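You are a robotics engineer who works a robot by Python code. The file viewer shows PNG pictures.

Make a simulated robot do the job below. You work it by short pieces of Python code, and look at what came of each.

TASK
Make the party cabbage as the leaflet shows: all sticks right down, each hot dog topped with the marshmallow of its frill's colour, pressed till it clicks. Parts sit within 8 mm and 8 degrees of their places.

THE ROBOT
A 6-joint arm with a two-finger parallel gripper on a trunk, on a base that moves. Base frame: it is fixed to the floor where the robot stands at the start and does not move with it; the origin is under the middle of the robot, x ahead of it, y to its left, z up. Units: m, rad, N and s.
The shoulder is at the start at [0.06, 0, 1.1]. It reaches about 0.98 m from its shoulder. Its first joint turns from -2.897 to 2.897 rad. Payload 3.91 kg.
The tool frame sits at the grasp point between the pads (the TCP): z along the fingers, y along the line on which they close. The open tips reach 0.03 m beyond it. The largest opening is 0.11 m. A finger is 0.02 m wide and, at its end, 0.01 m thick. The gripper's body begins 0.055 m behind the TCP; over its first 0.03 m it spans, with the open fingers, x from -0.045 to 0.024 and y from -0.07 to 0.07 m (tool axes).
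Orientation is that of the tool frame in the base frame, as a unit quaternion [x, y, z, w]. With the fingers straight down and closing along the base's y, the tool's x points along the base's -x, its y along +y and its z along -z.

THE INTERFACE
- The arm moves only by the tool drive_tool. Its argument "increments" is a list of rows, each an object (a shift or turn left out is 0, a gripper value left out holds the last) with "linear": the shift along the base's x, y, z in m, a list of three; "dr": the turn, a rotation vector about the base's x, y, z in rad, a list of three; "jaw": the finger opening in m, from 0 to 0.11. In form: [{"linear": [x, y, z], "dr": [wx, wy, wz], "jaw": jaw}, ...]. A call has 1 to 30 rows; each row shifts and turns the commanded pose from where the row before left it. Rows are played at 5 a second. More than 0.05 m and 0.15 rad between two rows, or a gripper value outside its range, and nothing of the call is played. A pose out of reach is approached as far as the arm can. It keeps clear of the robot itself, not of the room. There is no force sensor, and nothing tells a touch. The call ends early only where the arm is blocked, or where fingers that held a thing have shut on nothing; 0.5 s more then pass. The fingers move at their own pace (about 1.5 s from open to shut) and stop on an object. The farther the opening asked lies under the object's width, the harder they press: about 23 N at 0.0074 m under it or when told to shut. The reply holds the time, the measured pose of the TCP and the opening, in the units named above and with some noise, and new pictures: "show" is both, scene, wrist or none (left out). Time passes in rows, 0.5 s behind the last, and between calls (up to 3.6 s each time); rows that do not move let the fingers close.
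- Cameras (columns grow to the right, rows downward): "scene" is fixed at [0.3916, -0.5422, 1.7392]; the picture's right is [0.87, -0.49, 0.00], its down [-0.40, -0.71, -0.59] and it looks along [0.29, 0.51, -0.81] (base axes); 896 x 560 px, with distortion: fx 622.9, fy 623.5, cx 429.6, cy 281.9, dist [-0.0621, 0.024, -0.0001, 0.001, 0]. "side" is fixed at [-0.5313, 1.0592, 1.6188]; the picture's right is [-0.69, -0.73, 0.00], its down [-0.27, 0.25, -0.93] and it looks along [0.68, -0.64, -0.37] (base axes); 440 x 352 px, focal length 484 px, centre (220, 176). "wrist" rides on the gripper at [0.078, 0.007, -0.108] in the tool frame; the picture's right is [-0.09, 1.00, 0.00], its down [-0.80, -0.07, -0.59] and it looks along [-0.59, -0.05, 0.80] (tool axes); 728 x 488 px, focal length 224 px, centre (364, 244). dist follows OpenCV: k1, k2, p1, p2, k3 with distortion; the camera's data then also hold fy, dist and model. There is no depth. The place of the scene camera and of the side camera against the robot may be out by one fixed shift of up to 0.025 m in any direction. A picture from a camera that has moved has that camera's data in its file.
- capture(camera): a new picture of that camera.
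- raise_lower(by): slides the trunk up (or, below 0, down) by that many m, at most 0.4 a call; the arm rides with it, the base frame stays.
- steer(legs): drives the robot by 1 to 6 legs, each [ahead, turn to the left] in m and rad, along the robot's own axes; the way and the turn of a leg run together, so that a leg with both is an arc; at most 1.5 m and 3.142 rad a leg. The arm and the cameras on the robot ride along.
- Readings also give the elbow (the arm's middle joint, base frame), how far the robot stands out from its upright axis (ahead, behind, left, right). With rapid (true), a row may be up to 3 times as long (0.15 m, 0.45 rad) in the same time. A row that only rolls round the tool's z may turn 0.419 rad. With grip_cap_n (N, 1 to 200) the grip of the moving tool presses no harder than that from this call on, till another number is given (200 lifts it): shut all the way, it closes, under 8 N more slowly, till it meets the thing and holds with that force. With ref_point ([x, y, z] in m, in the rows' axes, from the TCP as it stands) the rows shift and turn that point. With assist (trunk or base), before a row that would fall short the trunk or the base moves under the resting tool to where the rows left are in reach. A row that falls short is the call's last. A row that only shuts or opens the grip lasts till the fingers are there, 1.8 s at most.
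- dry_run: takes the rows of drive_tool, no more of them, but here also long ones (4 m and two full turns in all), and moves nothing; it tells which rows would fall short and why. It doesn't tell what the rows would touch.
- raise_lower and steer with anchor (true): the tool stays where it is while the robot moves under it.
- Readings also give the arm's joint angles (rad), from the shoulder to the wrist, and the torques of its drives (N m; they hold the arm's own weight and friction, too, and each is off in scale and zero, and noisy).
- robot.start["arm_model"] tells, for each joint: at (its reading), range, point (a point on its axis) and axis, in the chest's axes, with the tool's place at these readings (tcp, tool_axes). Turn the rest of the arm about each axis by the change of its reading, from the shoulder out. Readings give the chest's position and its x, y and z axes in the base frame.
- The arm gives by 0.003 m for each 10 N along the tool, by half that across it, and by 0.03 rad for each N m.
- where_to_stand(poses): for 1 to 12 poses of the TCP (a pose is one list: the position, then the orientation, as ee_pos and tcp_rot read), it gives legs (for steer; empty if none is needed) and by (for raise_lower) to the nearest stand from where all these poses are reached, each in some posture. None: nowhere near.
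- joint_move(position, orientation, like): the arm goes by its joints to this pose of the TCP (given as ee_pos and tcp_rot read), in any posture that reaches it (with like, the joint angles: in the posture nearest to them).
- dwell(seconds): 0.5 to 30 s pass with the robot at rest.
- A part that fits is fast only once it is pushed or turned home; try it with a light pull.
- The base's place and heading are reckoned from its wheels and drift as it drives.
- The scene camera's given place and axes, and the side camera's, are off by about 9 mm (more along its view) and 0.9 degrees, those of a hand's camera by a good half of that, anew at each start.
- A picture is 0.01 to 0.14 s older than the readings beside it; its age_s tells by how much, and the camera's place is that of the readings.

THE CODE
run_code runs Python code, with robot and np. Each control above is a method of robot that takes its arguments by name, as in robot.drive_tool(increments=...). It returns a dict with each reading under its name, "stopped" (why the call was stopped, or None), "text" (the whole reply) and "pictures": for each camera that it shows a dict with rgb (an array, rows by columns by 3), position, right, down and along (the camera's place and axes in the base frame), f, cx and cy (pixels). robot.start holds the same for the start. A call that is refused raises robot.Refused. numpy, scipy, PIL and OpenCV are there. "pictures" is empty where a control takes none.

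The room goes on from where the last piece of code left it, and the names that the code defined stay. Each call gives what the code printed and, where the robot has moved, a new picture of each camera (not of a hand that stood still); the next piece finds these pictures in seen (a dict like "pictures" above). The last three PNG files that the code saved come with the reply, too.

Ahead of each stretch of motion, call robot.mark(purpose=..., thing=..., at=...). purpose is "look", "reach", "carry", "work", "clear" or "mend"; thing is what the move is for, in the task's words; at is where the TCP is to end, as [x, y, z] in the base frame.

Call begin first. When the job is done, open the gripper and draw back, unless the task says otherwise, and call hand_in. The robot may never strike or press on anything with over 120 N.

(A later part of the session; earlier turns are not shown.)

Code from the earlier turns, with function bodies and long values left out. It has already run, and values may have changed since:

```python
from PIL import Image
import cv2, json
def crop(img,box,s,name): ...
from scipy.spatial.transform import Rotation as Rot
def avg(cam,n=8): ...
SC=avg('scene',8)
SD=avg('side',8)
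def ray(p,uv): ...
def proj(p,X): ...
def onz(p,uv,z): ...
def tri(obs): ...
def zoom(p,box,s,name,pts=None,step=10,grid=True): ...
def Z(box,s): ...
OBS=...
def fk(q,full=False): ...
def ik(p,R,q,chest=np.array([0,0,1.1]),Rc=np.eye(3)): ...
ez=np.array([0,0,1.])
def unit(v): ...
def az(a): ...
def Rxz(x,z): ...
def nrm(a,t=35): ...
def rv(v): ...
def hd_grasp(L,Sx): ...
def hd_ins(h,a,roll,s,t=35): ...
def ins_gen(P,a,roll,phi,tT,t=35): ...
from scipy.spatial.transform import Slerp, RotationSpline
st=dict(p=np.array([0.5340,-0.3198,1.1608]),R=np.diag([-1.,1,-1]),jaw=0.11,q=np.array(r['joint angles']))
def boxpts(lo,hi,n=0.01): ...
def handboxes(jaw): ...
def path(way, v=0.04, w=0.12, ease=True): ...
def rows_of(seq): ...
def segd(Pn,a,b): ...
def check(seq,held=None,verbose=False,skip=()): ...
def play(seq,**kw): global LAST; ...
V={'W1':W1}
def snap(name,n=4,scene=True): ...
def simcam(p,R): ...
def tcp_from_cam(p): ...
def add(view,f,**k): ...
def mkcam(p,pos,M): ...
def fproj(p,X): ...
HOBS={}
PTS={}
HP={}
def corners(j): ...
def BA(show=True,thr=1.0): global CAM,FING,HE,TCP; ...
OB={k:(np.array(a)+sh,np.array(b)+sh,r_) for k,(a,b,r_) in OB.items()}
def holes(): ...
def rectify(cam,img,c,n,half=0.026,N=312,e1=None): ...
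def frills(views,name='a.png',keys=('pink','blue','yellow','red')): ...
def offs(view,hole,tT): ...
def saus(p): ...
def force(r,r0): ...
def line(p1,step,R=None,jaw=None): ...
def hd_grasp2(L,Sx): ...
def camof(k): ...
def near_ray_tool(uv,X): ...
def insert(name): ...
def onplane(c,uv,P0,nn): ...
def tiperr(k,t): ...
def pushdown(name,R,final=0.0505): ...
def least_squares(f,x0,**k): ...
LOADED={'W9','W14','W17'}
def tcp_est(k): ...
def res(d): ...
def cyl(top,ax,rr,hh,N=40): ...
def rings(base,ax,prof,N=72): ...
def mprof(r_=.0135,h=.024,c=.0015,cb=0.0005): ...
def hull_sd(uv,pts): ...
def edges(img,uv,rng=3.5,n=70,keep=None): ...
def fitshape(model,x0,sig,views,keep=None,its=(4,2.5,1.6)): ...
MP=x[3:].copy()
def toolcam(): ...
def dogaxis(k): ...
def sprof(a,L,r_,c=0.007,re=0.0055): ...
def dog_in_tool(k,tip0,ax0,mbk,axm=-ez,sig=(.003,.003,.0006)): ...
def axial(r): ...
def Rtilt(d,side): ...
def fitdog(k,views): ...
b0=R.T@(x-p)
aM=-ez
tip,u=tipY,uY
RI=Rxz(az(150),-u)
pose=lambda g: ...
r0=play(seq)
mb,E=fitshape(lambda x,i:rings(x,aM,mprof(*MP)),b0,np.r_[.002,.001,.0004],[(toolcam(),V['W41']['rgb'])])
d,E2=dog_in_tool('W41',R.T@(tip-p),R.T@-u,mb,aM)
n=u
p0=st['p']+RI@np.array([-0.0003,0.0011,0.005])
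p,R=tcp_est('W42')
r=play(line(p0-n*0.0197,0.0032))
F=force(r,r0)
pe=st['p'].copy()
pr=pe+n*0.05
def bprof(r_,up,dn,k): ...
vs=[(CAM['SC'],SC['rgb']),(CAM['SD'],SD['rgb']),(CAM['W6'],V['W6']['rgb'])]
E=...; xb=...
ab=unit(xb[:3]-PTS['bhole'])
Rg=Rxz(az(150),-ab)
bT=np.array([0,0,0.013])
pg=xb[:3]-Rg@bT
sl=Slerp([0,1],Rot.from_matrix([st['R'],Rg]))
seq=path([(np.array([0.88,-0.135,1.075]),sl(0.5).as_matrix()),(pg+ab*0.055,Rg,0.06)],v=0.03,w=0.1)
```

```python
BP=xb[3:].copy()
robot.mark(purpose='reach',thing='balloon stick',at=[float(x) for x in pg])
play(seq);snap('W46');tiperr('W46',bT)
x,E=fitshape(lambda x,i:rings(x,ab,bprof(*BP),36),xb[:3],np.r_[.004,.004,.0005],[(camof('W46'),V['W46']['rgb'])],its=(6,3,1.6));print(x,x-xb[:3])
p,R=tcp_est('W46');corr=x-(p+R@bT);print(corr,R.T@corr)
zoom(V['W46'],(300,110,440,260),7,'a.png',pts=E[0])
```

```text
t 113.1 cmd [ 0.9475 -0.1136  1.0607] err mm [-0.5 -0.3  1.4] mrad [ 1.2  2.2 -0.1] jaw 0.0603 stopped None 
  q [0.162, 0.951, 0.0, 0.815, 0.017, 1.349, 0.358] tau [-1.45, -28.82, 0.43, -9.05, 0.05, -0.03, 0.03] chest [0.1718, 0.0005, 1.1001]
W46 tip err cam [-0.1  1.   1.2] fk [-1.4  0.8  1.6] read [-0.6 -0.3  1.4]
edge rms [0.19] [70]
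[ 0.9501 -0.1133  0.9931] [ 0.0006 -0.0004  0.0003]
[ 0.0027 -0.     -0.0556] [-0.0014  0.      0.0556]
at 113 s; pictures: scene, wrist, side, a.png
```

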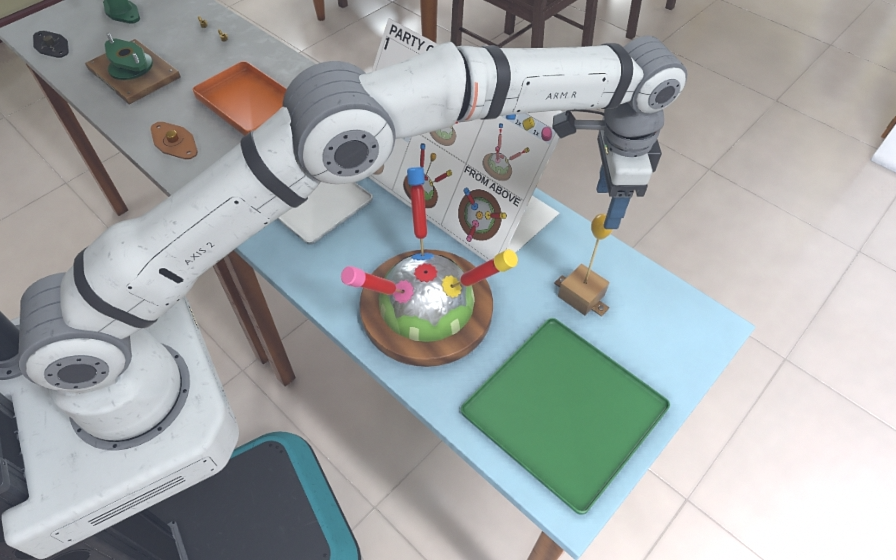

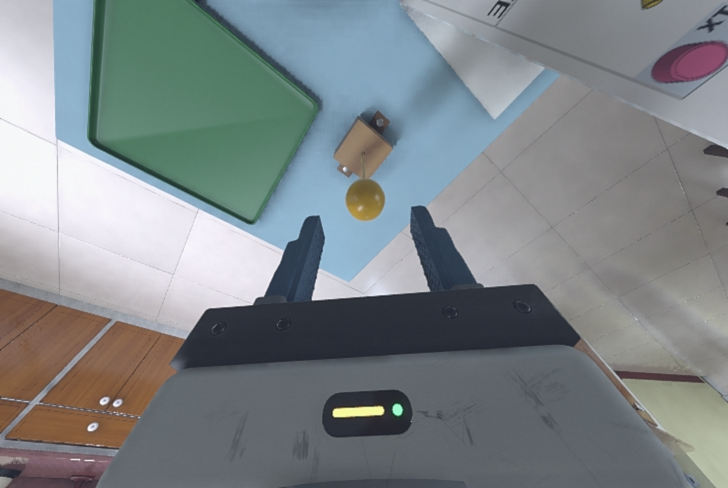

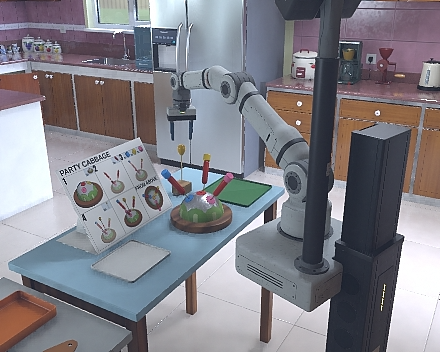

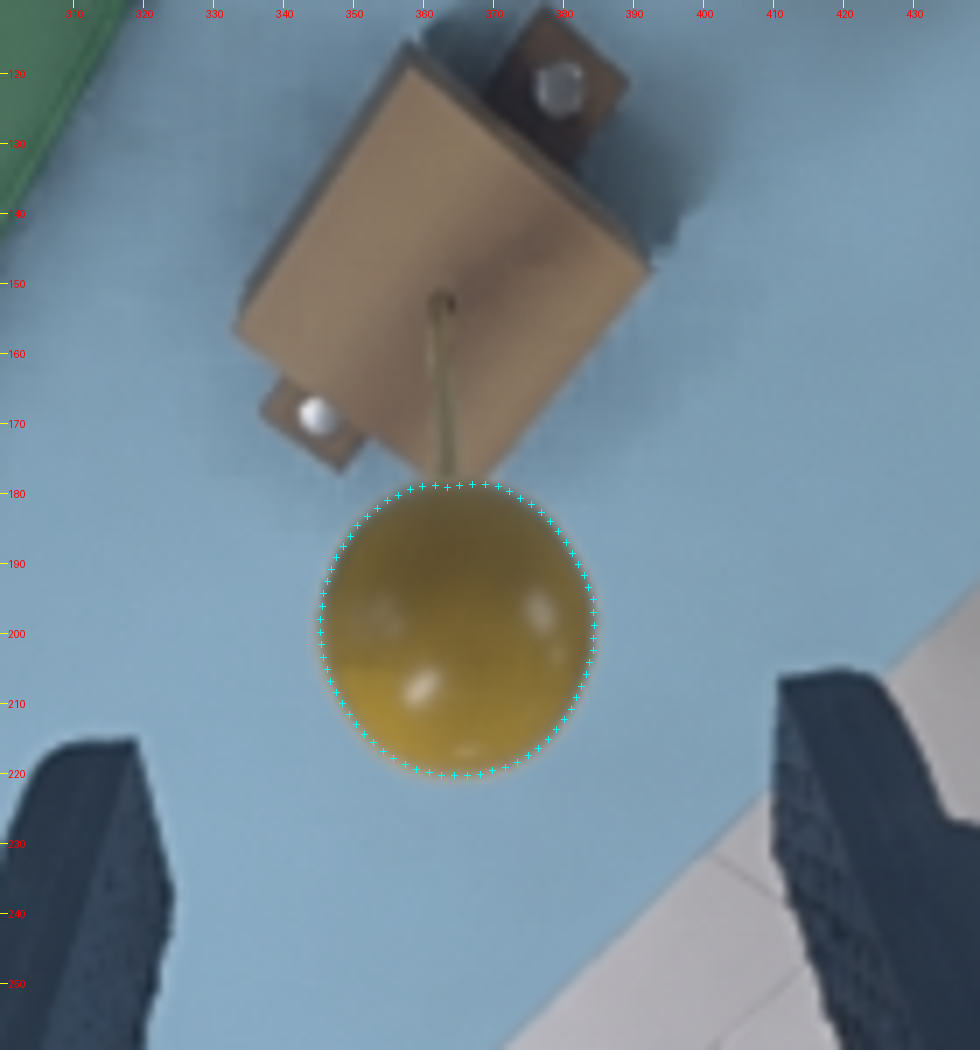

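```python
add('W46',Z((300,110),7),bhole=(441,303))
pg=st['p']+corr
r0=play(path([(pg,Rg,0.046)],v=0.022)+[(pg,Rg,0.0)],grip_cap_n=14);snap('W47',3)
print(r0['gripper_width'])
assert 0.028<r0['gripper_width']<0.037
robot.mark(purpose='carry',thing='balloon stick',at=[float(PTS['red'][0]),float(PTS['red'][1]),1.06])
r=play([(pg+ab*h,Rg,0.) for h in(0.004,0.012,0.022,0.034,0.046,0.056,0.06)]);print(force(r,r0));snap('W48')
im=np.hstack([V[k]['rgb'][130:280,325:405] for k in('W47','W48')]);Image.fromarray(im).resize((160*7,150*7),Image.BICUBIC).save('a.png')
zoom(V['sW48'],(560,180,640,300),9,'b.png')
zoom(V['dW48'],(155,115,205,200),12,'c.png')
```

```text
t 115.4 cmd [ 0.9503 -0.1137  1.0052] err mm [0.  0.1 0.1] mrad [ 1.8  4.1 -0. ] jaw 0.0321 stopped None 
  q [0.161, 0.997, 0.0, 0.88, 0.017, 1.243, 0.358] tau [-1.16, -28.8, 0.76, -8.66, 0.08, -0.05, 0.02] chest [0.1717, 0.0006, 1.1001]
0.0321
t 117.3 cmd [ 0.9486 -0.1143  1.0651] err mm [-1.3  0.1  0.5] mrad [ 3.7  3.6 -0. ] jaw 0.032 stopped None 
  q [0.164, 0.953, 0.0, 0.799, 0.017, 1.365, 0.358] tau [-0.77, -29.11, 0.7, -8.78, 0.05, 0.12, -0.06] chest [0.1719, 0.0006, 1.1001]
[-0.8291 -0.1973  0.5959]
at 117 s; pictures: scene, wrist, side, a.png, b.png, c.png
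```

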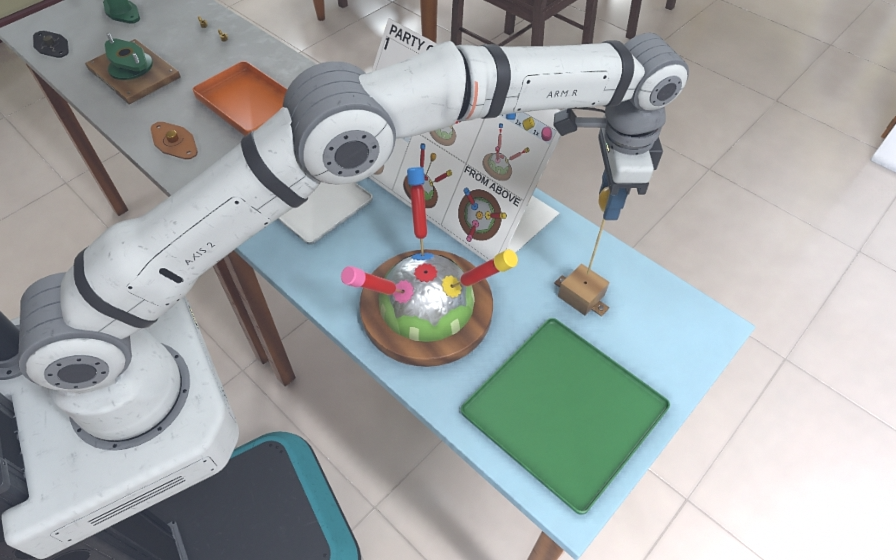

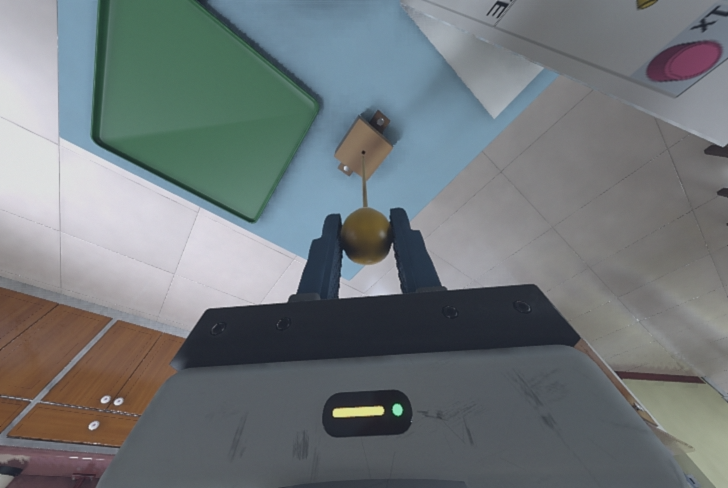

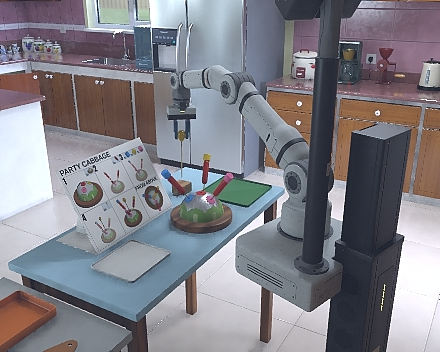

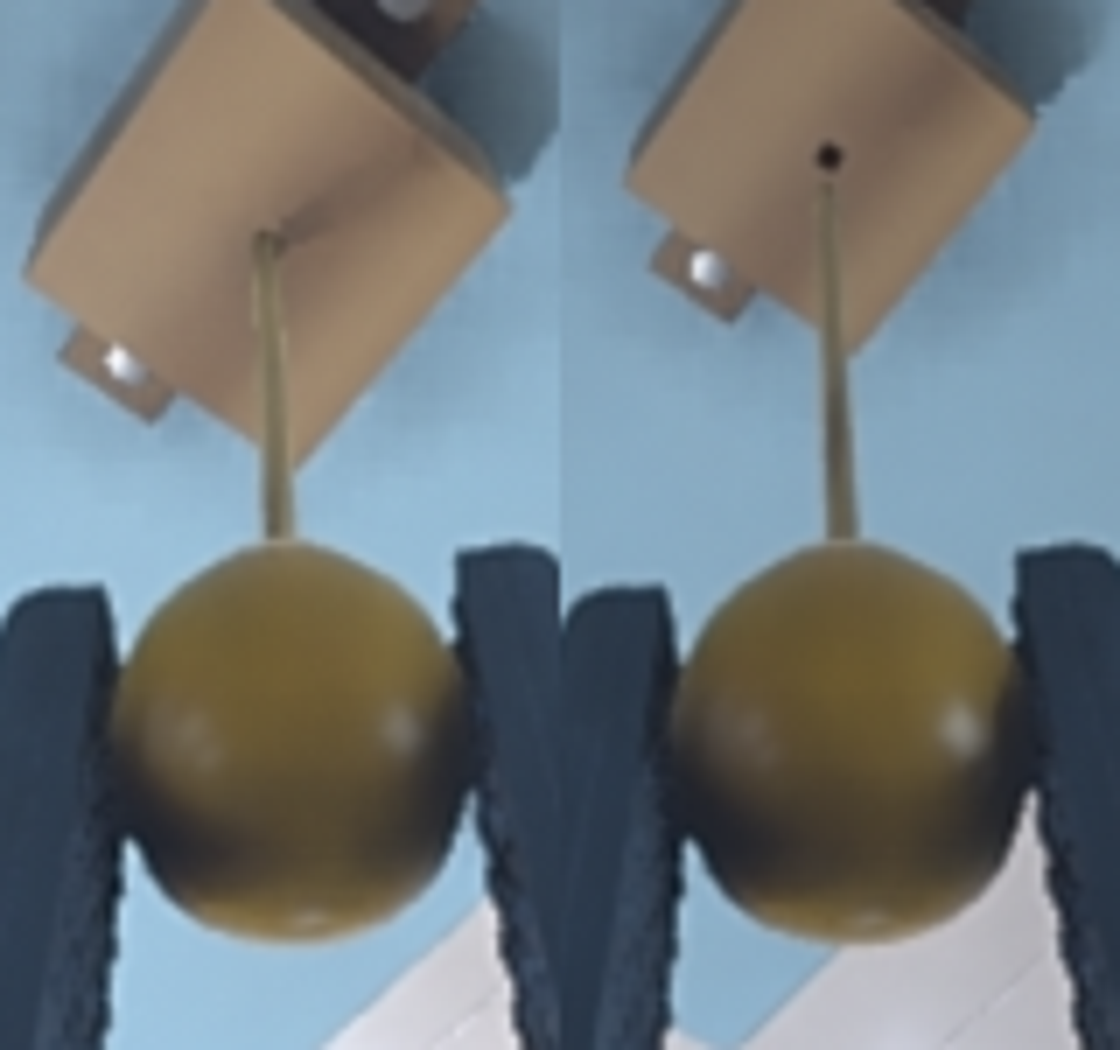

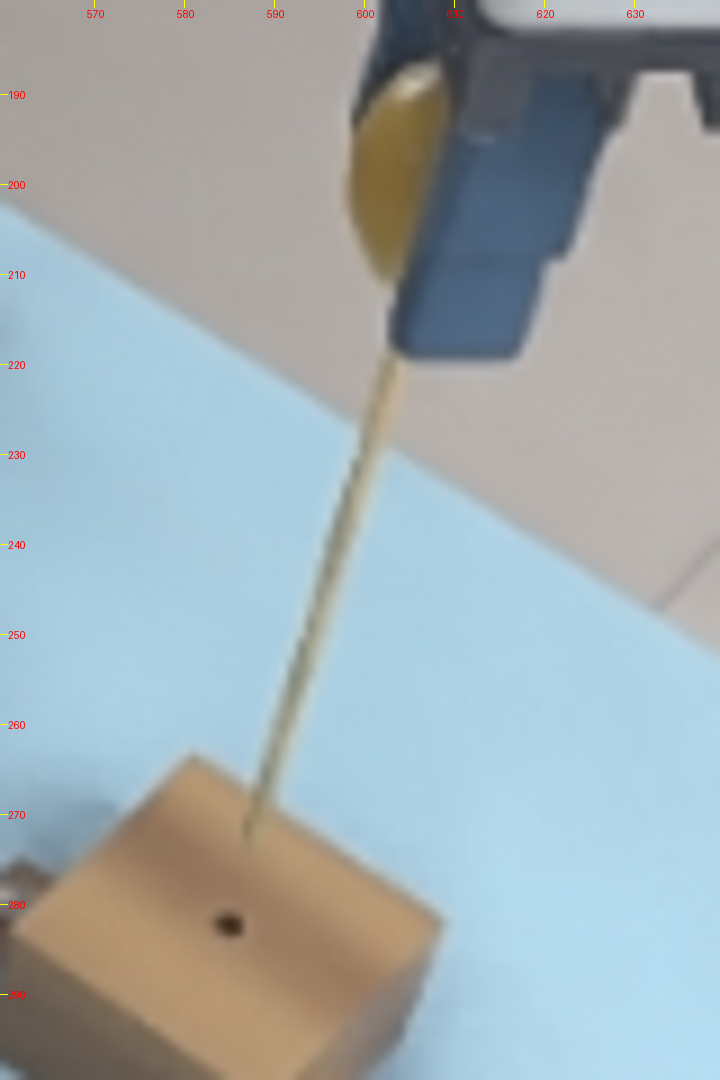

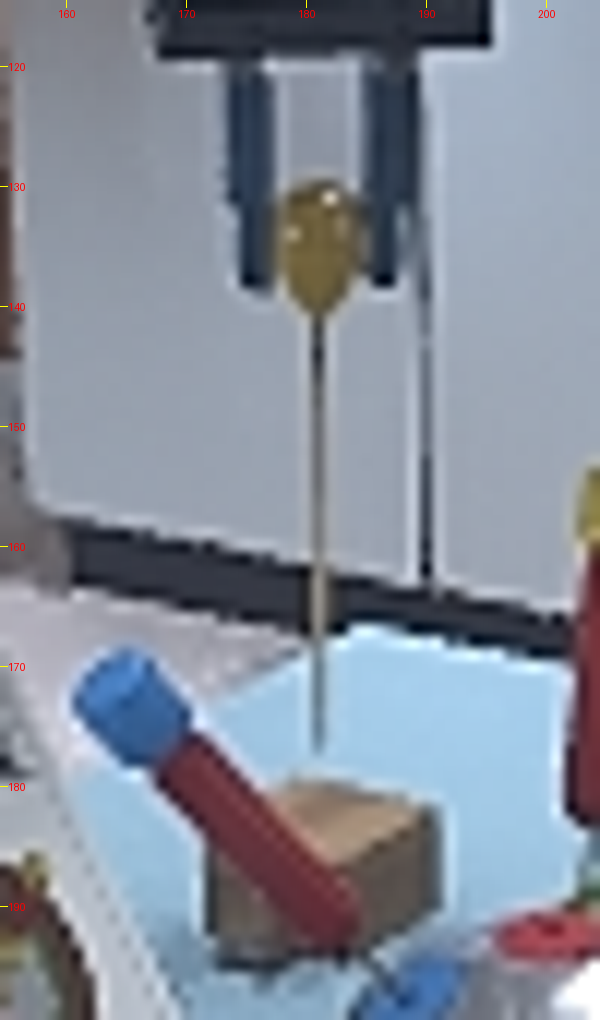

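```python
w=Z((325-80,130),7);s_=Z((560,180),9)
OBS['bhole']={'SC':s_(229,925),'W48':w(828,156),'W6':OBS['bhole']['W6'],'W23':OBS['bhole']['W23']}
HOBS['tb']=[('W','W48',w(827,180)),('SC','W48',s_(246,852)),('SD','W48',Z((155,115),12)(319,756))];HP['tb']=np.array([0,0,.2])
BA(['tb','bhole','red'],thr=1.5)
bc,E=fitshape(lambda x,i:rings(x,-ez,bprof(*BP),36),bT,np.r_[.003,.001,.0006],[(toolcam(),V['W48']['rgb'])]);print(bc)
tb=HP['tb'].copy();aT=unit(tb-bc);print(aT)
R0=Rxz(az(150),-ez);v=R0@aT;RI=rv(np.cross(v,-ez))@R0;n=ez
pose=lambda g:PTS['red']+ez*g-RI@tb
sl=Slerp([0,1],Rot.from_matrix([Rg,RI]))
way=[(np.r_[0.835,-0.015,pose(0.03)[2]],sl(0.6).as_matrix()),(pose(0.03),RI),(pose(0.012),RI)]
seq=path(way,v=0.028)+[(pose(0.007),RI,0.),(pose(0.005),RI,0.)];check(seq,(tb,bc,.003),skip=('balloon','bstick','block'));check([(pose(0),RI,0.03),(pose(-0.048),RI,0.06)],skip=('balloon','bstick','block'))
print([float(round(np.linalg.norm(p+R@tb-(PTS['red']-ez*.08))-.08,3)) for p,R,j in seq])
```

```text
nfev 9 cost 69.8
rms 0.37 he [  2.7  -2.4   2.2 -13.2   3.3   9.7] +- [0.3 0.3 0.5 1.3 1.6 1.2] 
sc [ 24.2   7.4 -31.    7.7   5.3  -2.9] sd [  7.8  -5.  -14.8   0.6  -3.5   0.2] fing [ 0.0002 -0.0019 -0.4536 -0.3936]
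[('fing0', 'W2', [1.1, 1.7]), ('fing0', 'W2', [-0.5, 2.9]), ('fing0', 'W3', [1.8, -2.1])]
red [ 0.7013 -0.0005  0.9084] [0.2 0.2 0.5]
bhole [ 0.9546 -0.1119  0.839 ] [0.8 0.5 1.3]
tb [ 0.0002 -0.0003  0.202 ] [0.7 0.6 1.7]
{'W22': [0.4, -0.8, 0.0, -0.1, -0.1, 0.1], 'W23': [-0.3, 0.4, 0.4, 0.3, 0.4, 0.5], 'W26': [-0.1, -0.4, 0.0, -0.3, 0.2, -0.0], 'W48': [-0.0, 0.2, -0.0, 0.3, 0.1, 0.0]}
edge rms [0.26] [56]
[ 0.0007 -0.0001  0.0103]
[-0.0028 -0.0013  1.    ]
n 16 qend [0.   0.24 0.   1.87 0.   1.03 0.52] max dq [0.03 0.08 0.   0.13 0.   0.04 0.03]
{'cabbage': (0.002, 'held', 15), 'leaf': (0.067, 'held', 4), 'hdblue': (0.052, 'held', 10), 'hdpink': (0.052, 'held', 13), 'hdyellow': (0.038, 'held', 9)}
n 2 qend [0.   0.31 0.   1.94 0.   0.9  0.52] max dq [0.16 0.7  0.   1.08 0.01 0.35 0.16]
{}
[0.191, 0.177, 0.16, 0.145, 0.13, 0.115, 0.1, 0.081, 0.058, 0.04, 0.032, 0.03, 0.024, 0.012, 0.007, 0.005]
at 117 s; pictures: none, as the robot has not moved
```

```python
r0=play(seq);snap('W49');tiperr('W49',tb);print(fproj(camof('W49'),PTS['red']))
zoom(V['W49'],(335,130,390,185),18,'a.png')
zoom(V['sW49'],(400,225,455,290),16,'b.png')
zoom(V['dW49'],(175,135,225,205),14,'c.png')
```

```text
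t 120.7 cmd [ 0.7019 -0.0008  1.1154] err mm [-2.1 -0.8 -0.7] mrad [ 0.9  3.5 -2.2] jaw 0.032 stopped None 
  q [0.005, 0.239, 0.0, 1.876, 0.003, 1.03, 0.518] tau [-0.84, -15.65, 0.63, -8.57, 0.06, 0.0, -0.04] chest [0.1716, 0.0006, 1.1001]
W49 tip err cam [-2.3 -0.6 -1.2] fk [-3.9 -0.4  0.4] read [-2.8 -0.6 -0.7]
[363.7995 155.4592]
at 121 s; pictures: scene, wrist, side, a.png, b.png, c.png
```

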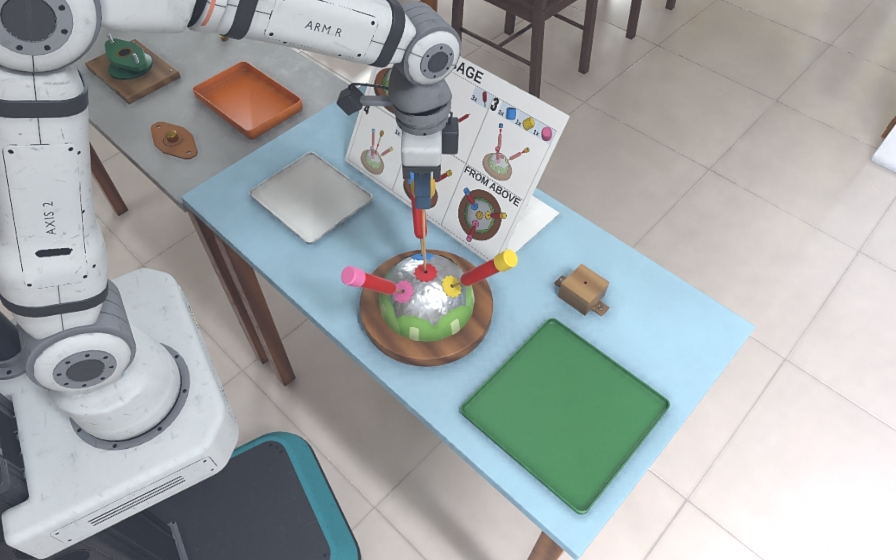

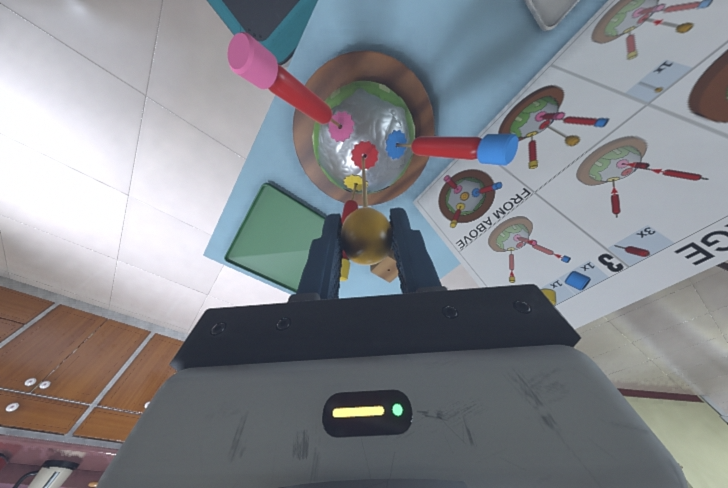

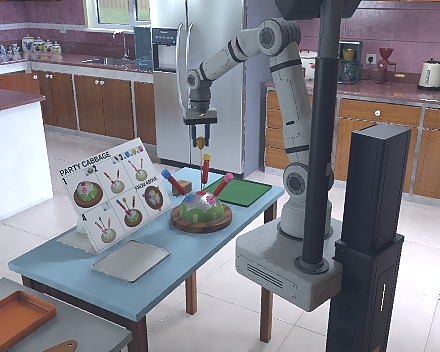

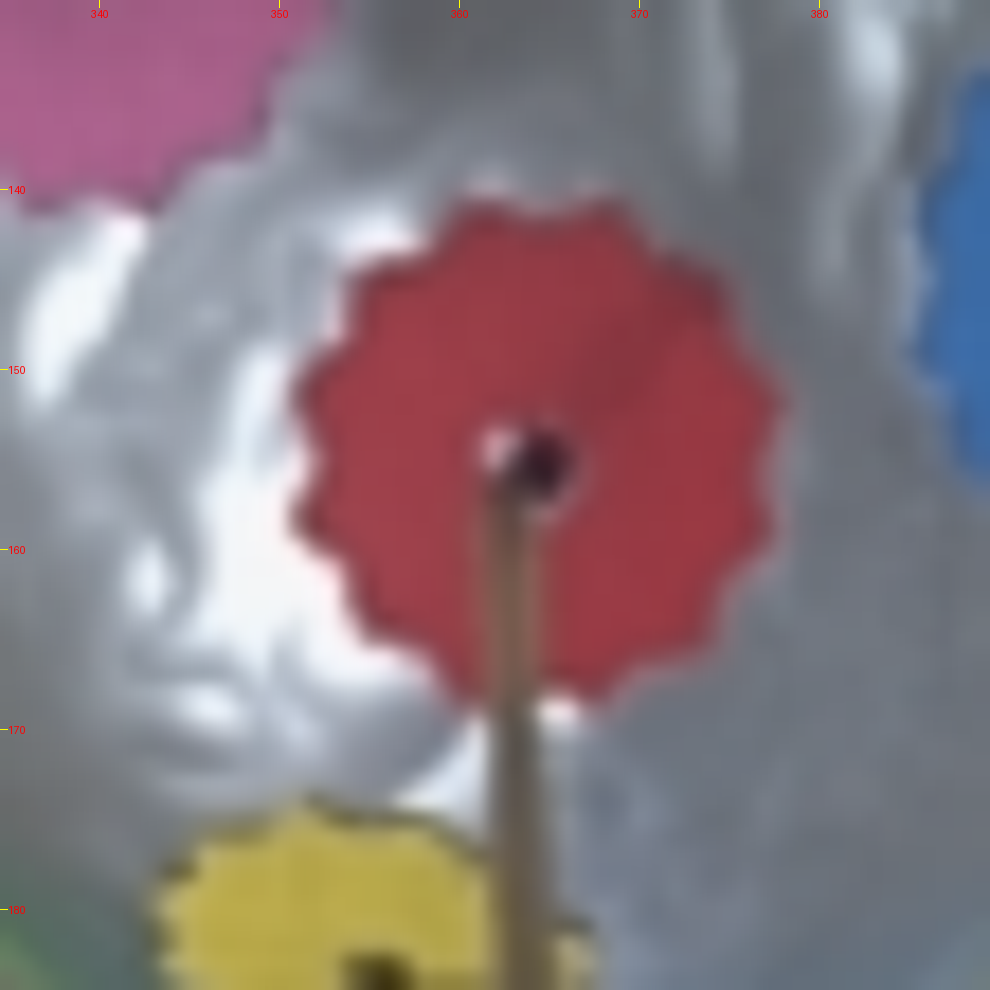

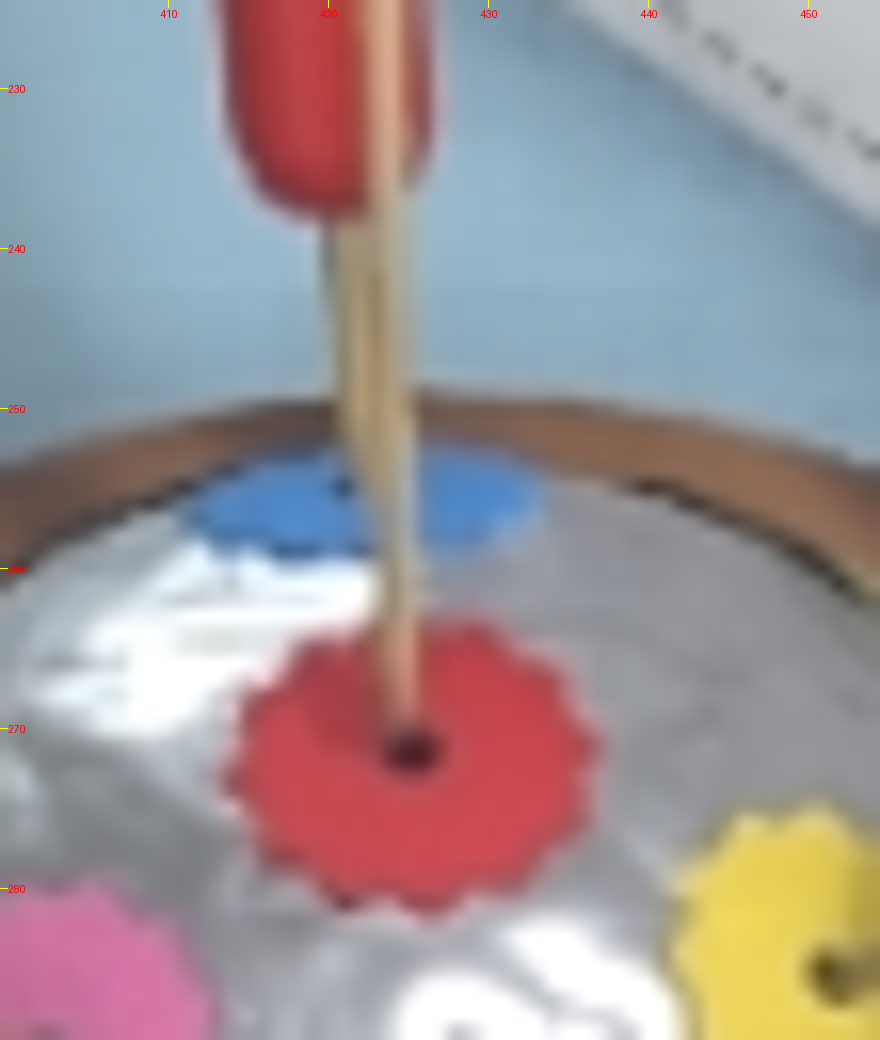

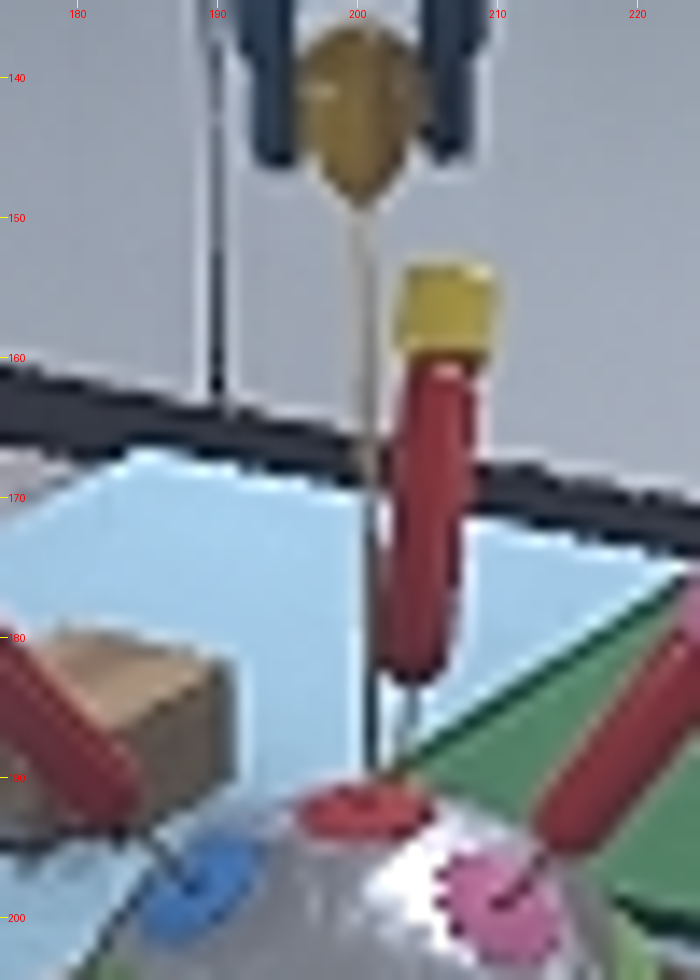

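```python
p0=pose(0.0005)+np.array([0.0019,0.0012,0])
r0=play([(p0+ez*g,RI,0.) for g in(0.003,0.002)]);snap('W50');tiperr('W50',tb)
zoom(V['W50'],(335,130,390,185),18,'a.png')
zoom(V['sW50'],(400,225,455,290),16,'b.png')
```

```text
t 121.3 cmd [0.7038 0.0004 1.1129] err mm [-0.  -0.9 -0.9] mrad [-0.5  5.9 -2.2] jaw 0.032 stopped None 
  q [0.002, 0.248, 0.0, 1.871, 0.003, 1.026, 0.522] tau [-1.21, -16.72, 0.72, -7.98, 0.09, -0.01, -0.02] chest [0.1719, 0.0006, 1.1001]
W50 tip err cam [-1.7  0.3 -1.2] fk [-2.7 -0.2  0.3] read [-1.2 -1.  -0.9]
at 121 s; pictures: scene, wrist, side, a.png, b.png
```

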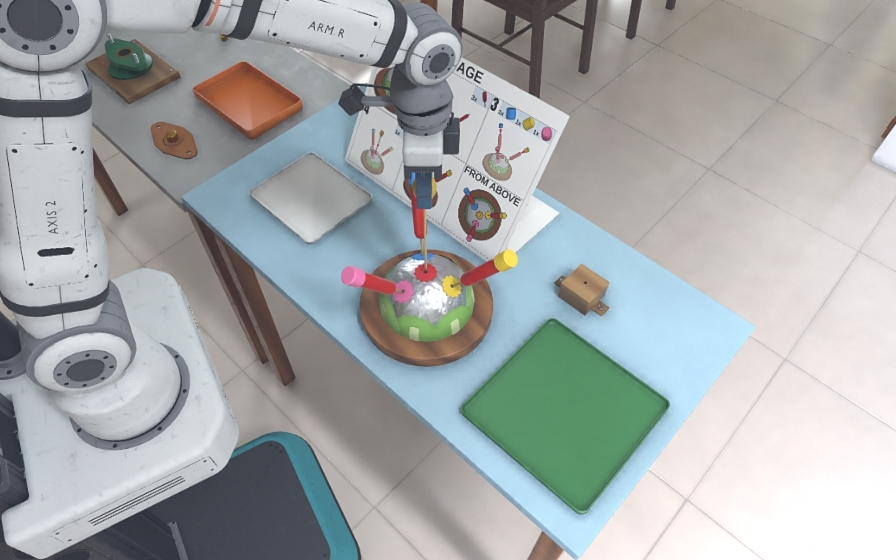

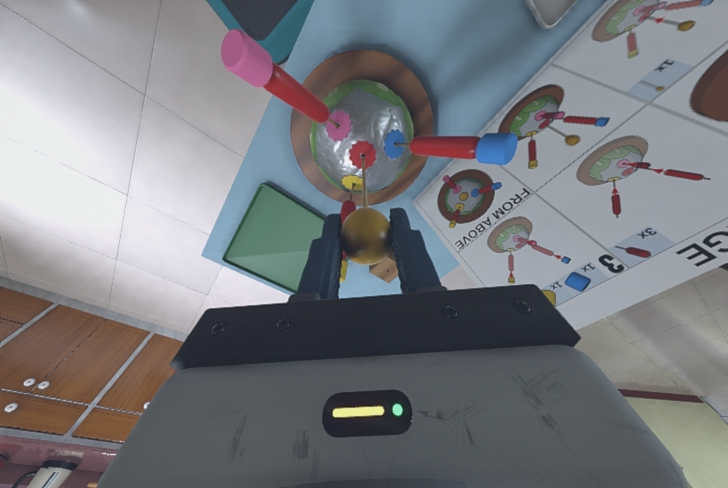

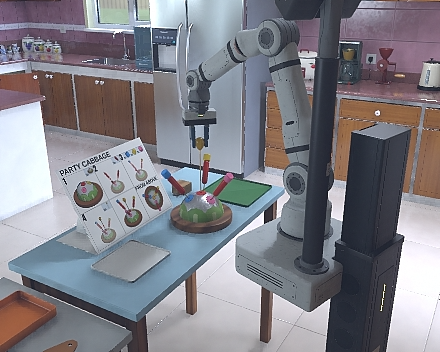

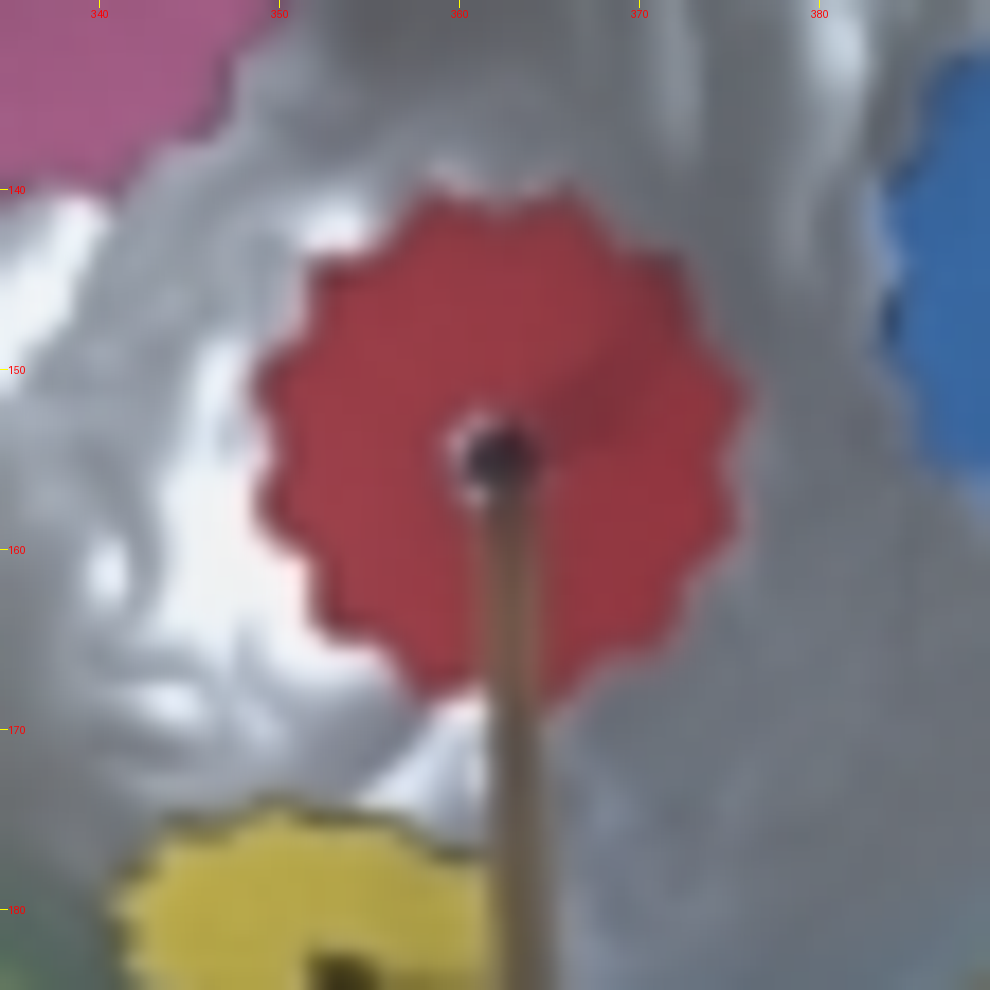

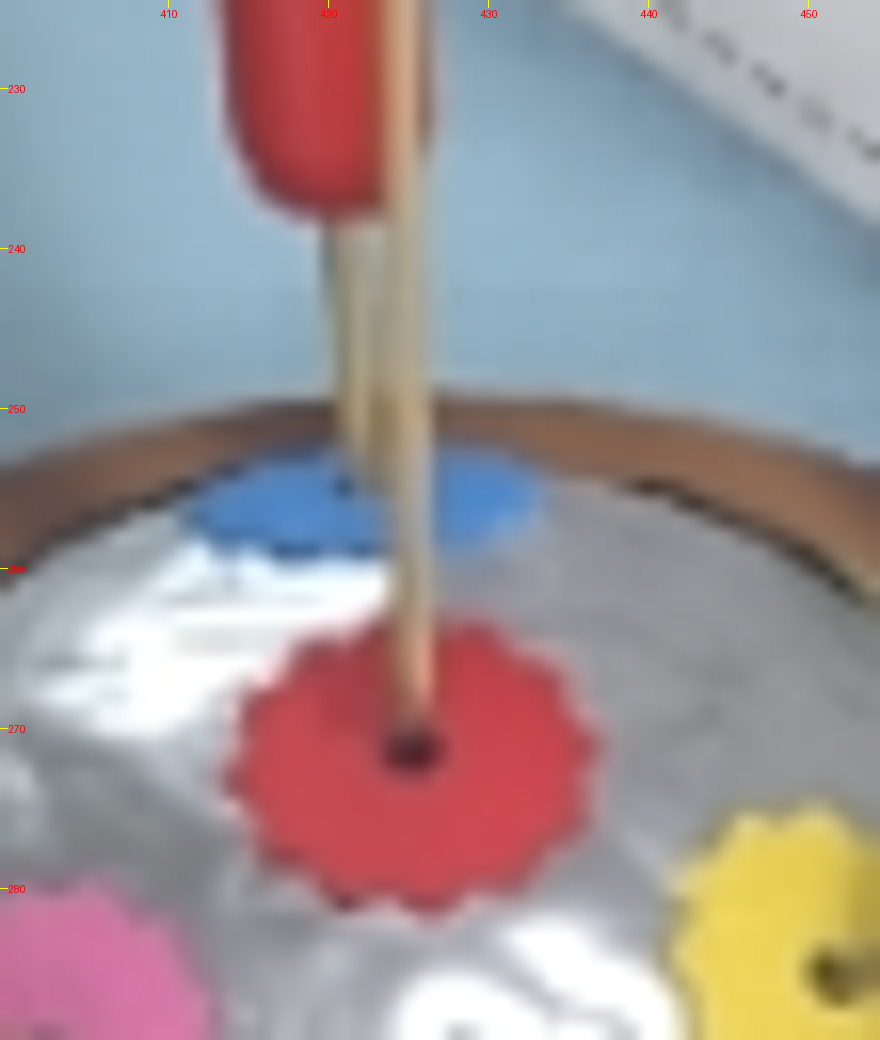

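```python
p0=p0+np.array([-0.0006,-0.0001,0])
robot.mark(purpose='work',thing='balloon stick',at=[float(x) for x in p0-ez*0.047])
r=play([(p0+ez*g,RI,0.) for g in(0.0005,-0.0015,-0.0035,-0.0055)],show='wrist');F=force(r,r0);print(F.round(1),axial(r))
zoom(r['pictures']['wrist'],(325,130,405,280),7,'a.png')
if np.linalg.norm(F)<3:
    r=play([(p0-ez*g,RI,0.) for g in(0.009,0.014,0.021,0.028,0.035,0.041,0.045,0.048)]);F=force(r,r0);print(F.round(1),axial(r));snap('W51',3)
    zoom(V['W51'],(325,130,405,280),7,'b.png')
    print(fitshape(lambda x,i:rings(x,-ez,bprof(*BP),36),bc,np.r_[.0003,.001,.003],[(toolcam(),V['W51']['rgb'])])[0],bc)
```

```text
t 122.4 cmd [0.7032 0.0003 1.1054] err mm [-0.5  1.2  0.3] mrad [ 0.9  3.5 -2.2] jaw 0.032 stopped None 
  q [0.002, 0.255, 0.0, 1.883, 0.003, 1.007, 0.522] tau [-1.26, -16.51, 0.81, -8.05, 0.07, 0.04, 0.01] chest [0.1718, 0.0007, 1.1001]
[-0.1 -0.  -0. ] 0.0051
t 124.5 cmd [0.7032 0.0003 1.0629] err mm [-0.6 -0.6  0.5] mrad [ 2.8  3.  -2.2] jaw 0.032 stopped None 
  q [0.002, 0.305, 0.0, 1.937, 0.005, 0.902, 0.52] tau [-1.08, -15.22, 0.73, -6.77, -0.1, 0.14, 0.01] chest [0.1715, 0.0006, 1.1001]
[-0.7 -0.9 -3.1] 0.0467
edge rms [0.28] [49]
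[ 0.0011 -0.0001  0.0108] [ 0.0007 -0.0001  0.0103]
at 124 s; pictures: scene, wrist, side, a.png, b.png
```

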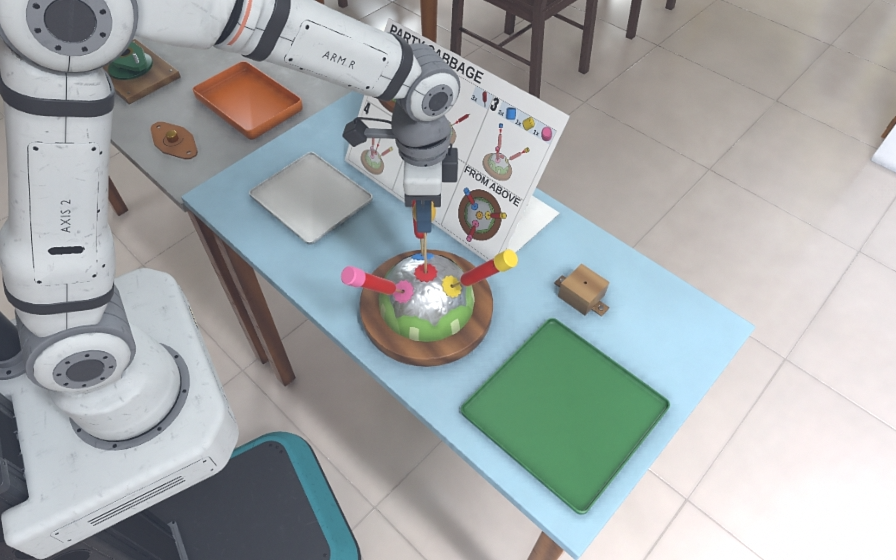

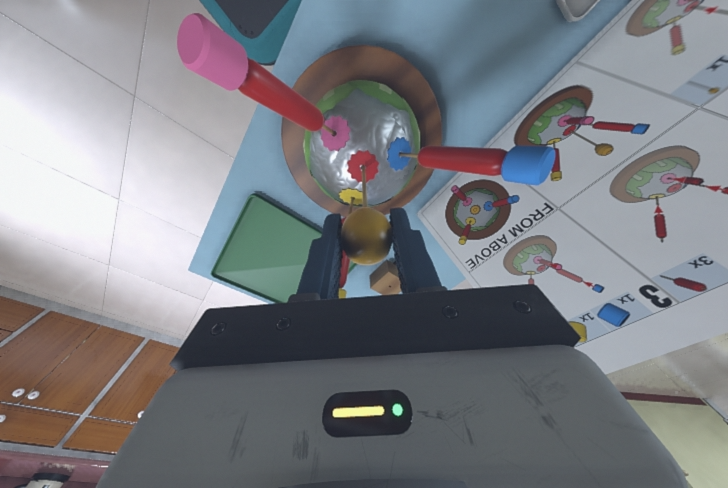

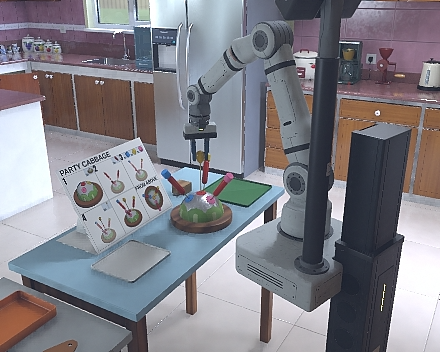

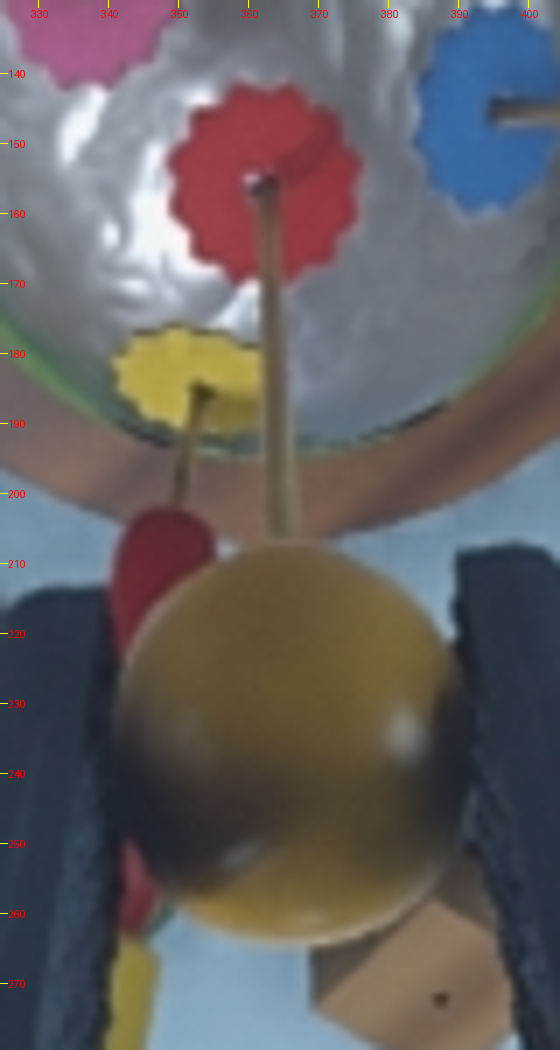

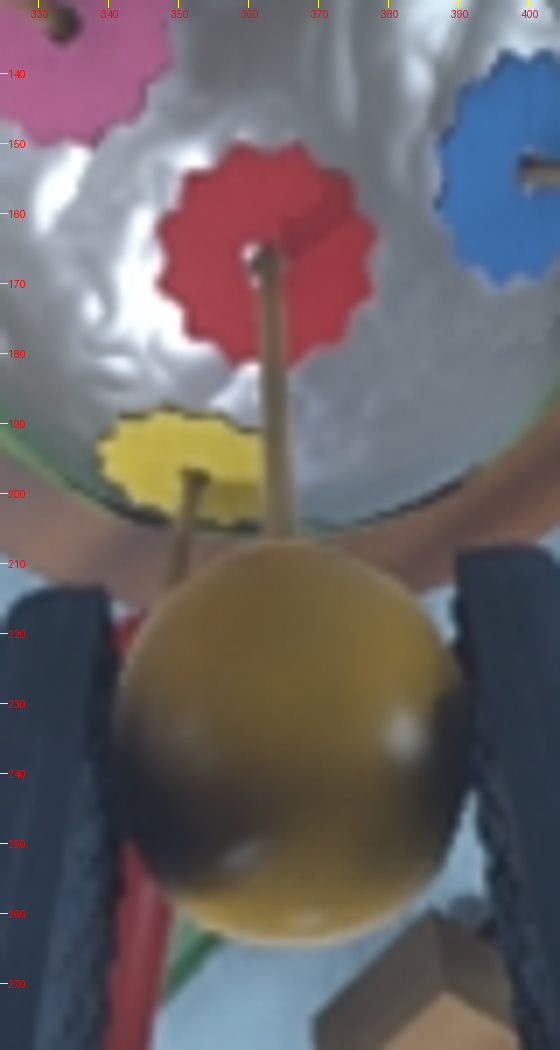

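```python
r=play([(p0-ez*g,RI,0.) for g in(0.050,0.052)]);F=force(r,r0);print(F.round(1),axial(r));snap('W52',3)
print(fitshape(lambda x,i:rings(x,-ez,bprof(*BP),36),bc,np.r_[.0003,.001,.003],[(toolcam(),V['W52']['rgb'])])[0],bc)
# leaflet's finished picture, flattened, to compare heights
A_,B_,C_=[tri([(CAM['SC'],a),(CAM['SD'],b)])[0] for a,b in (((388.5,18),(55,170)),((569,115),(139,137)),((497,267),(172,206)))]
ex=unit(B_-A_);ey=unit((C_-B_)-((C_-B_)@ex)*ex);print(A_,B_,C_)
gx=np.arange(0.13,0.30,0.0002);gy=np.arange(0.165,0.315,0.0002);X=A_+gx[None,:,None]*ex+gy[:,None,None]*ey
out=[]
for k in('W30','W51'):
    uv=fproj(camof(k),X).astype(np.float32);out.append(cv2.remap(V[k]['rgb'],uv[...,0],uv[...,1],cv2.INTER_CUBIC))
Image.fromarray(out[0]).save('a.png');Image.fromarray(out[1]).save('b.png')
```

```text
t 125.1 cmd [0.7032 0.0003 1.0589] err mm [-0.8 -0.6  4.5] mrad [ 1.3 -2.8 -2.2] jaw 0.032 stopped None 
  q [0.002, 0.307, 0.0, 1.937, 0.005, 0.899, 0.52] tau [-1.7, -10.35, 0.58, -4.01, 0.01, -0.1, 0.08] chest [0.1727, -0.0002, 1.0989]
[  0.5   0.1 -13.5] 0.0476
edge rms [0.27] [48]
[ 0.001  -0.0001  0.0108] [ 0.0007 -0.0001  0.0103]
[0.8778 0.4526 1.0646] [0.9967 0.0532 1.065 ] [0.8577 0.0127 0.8046]
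at 125 s; pictures: scene, wrist, side, a.png, b.png
```

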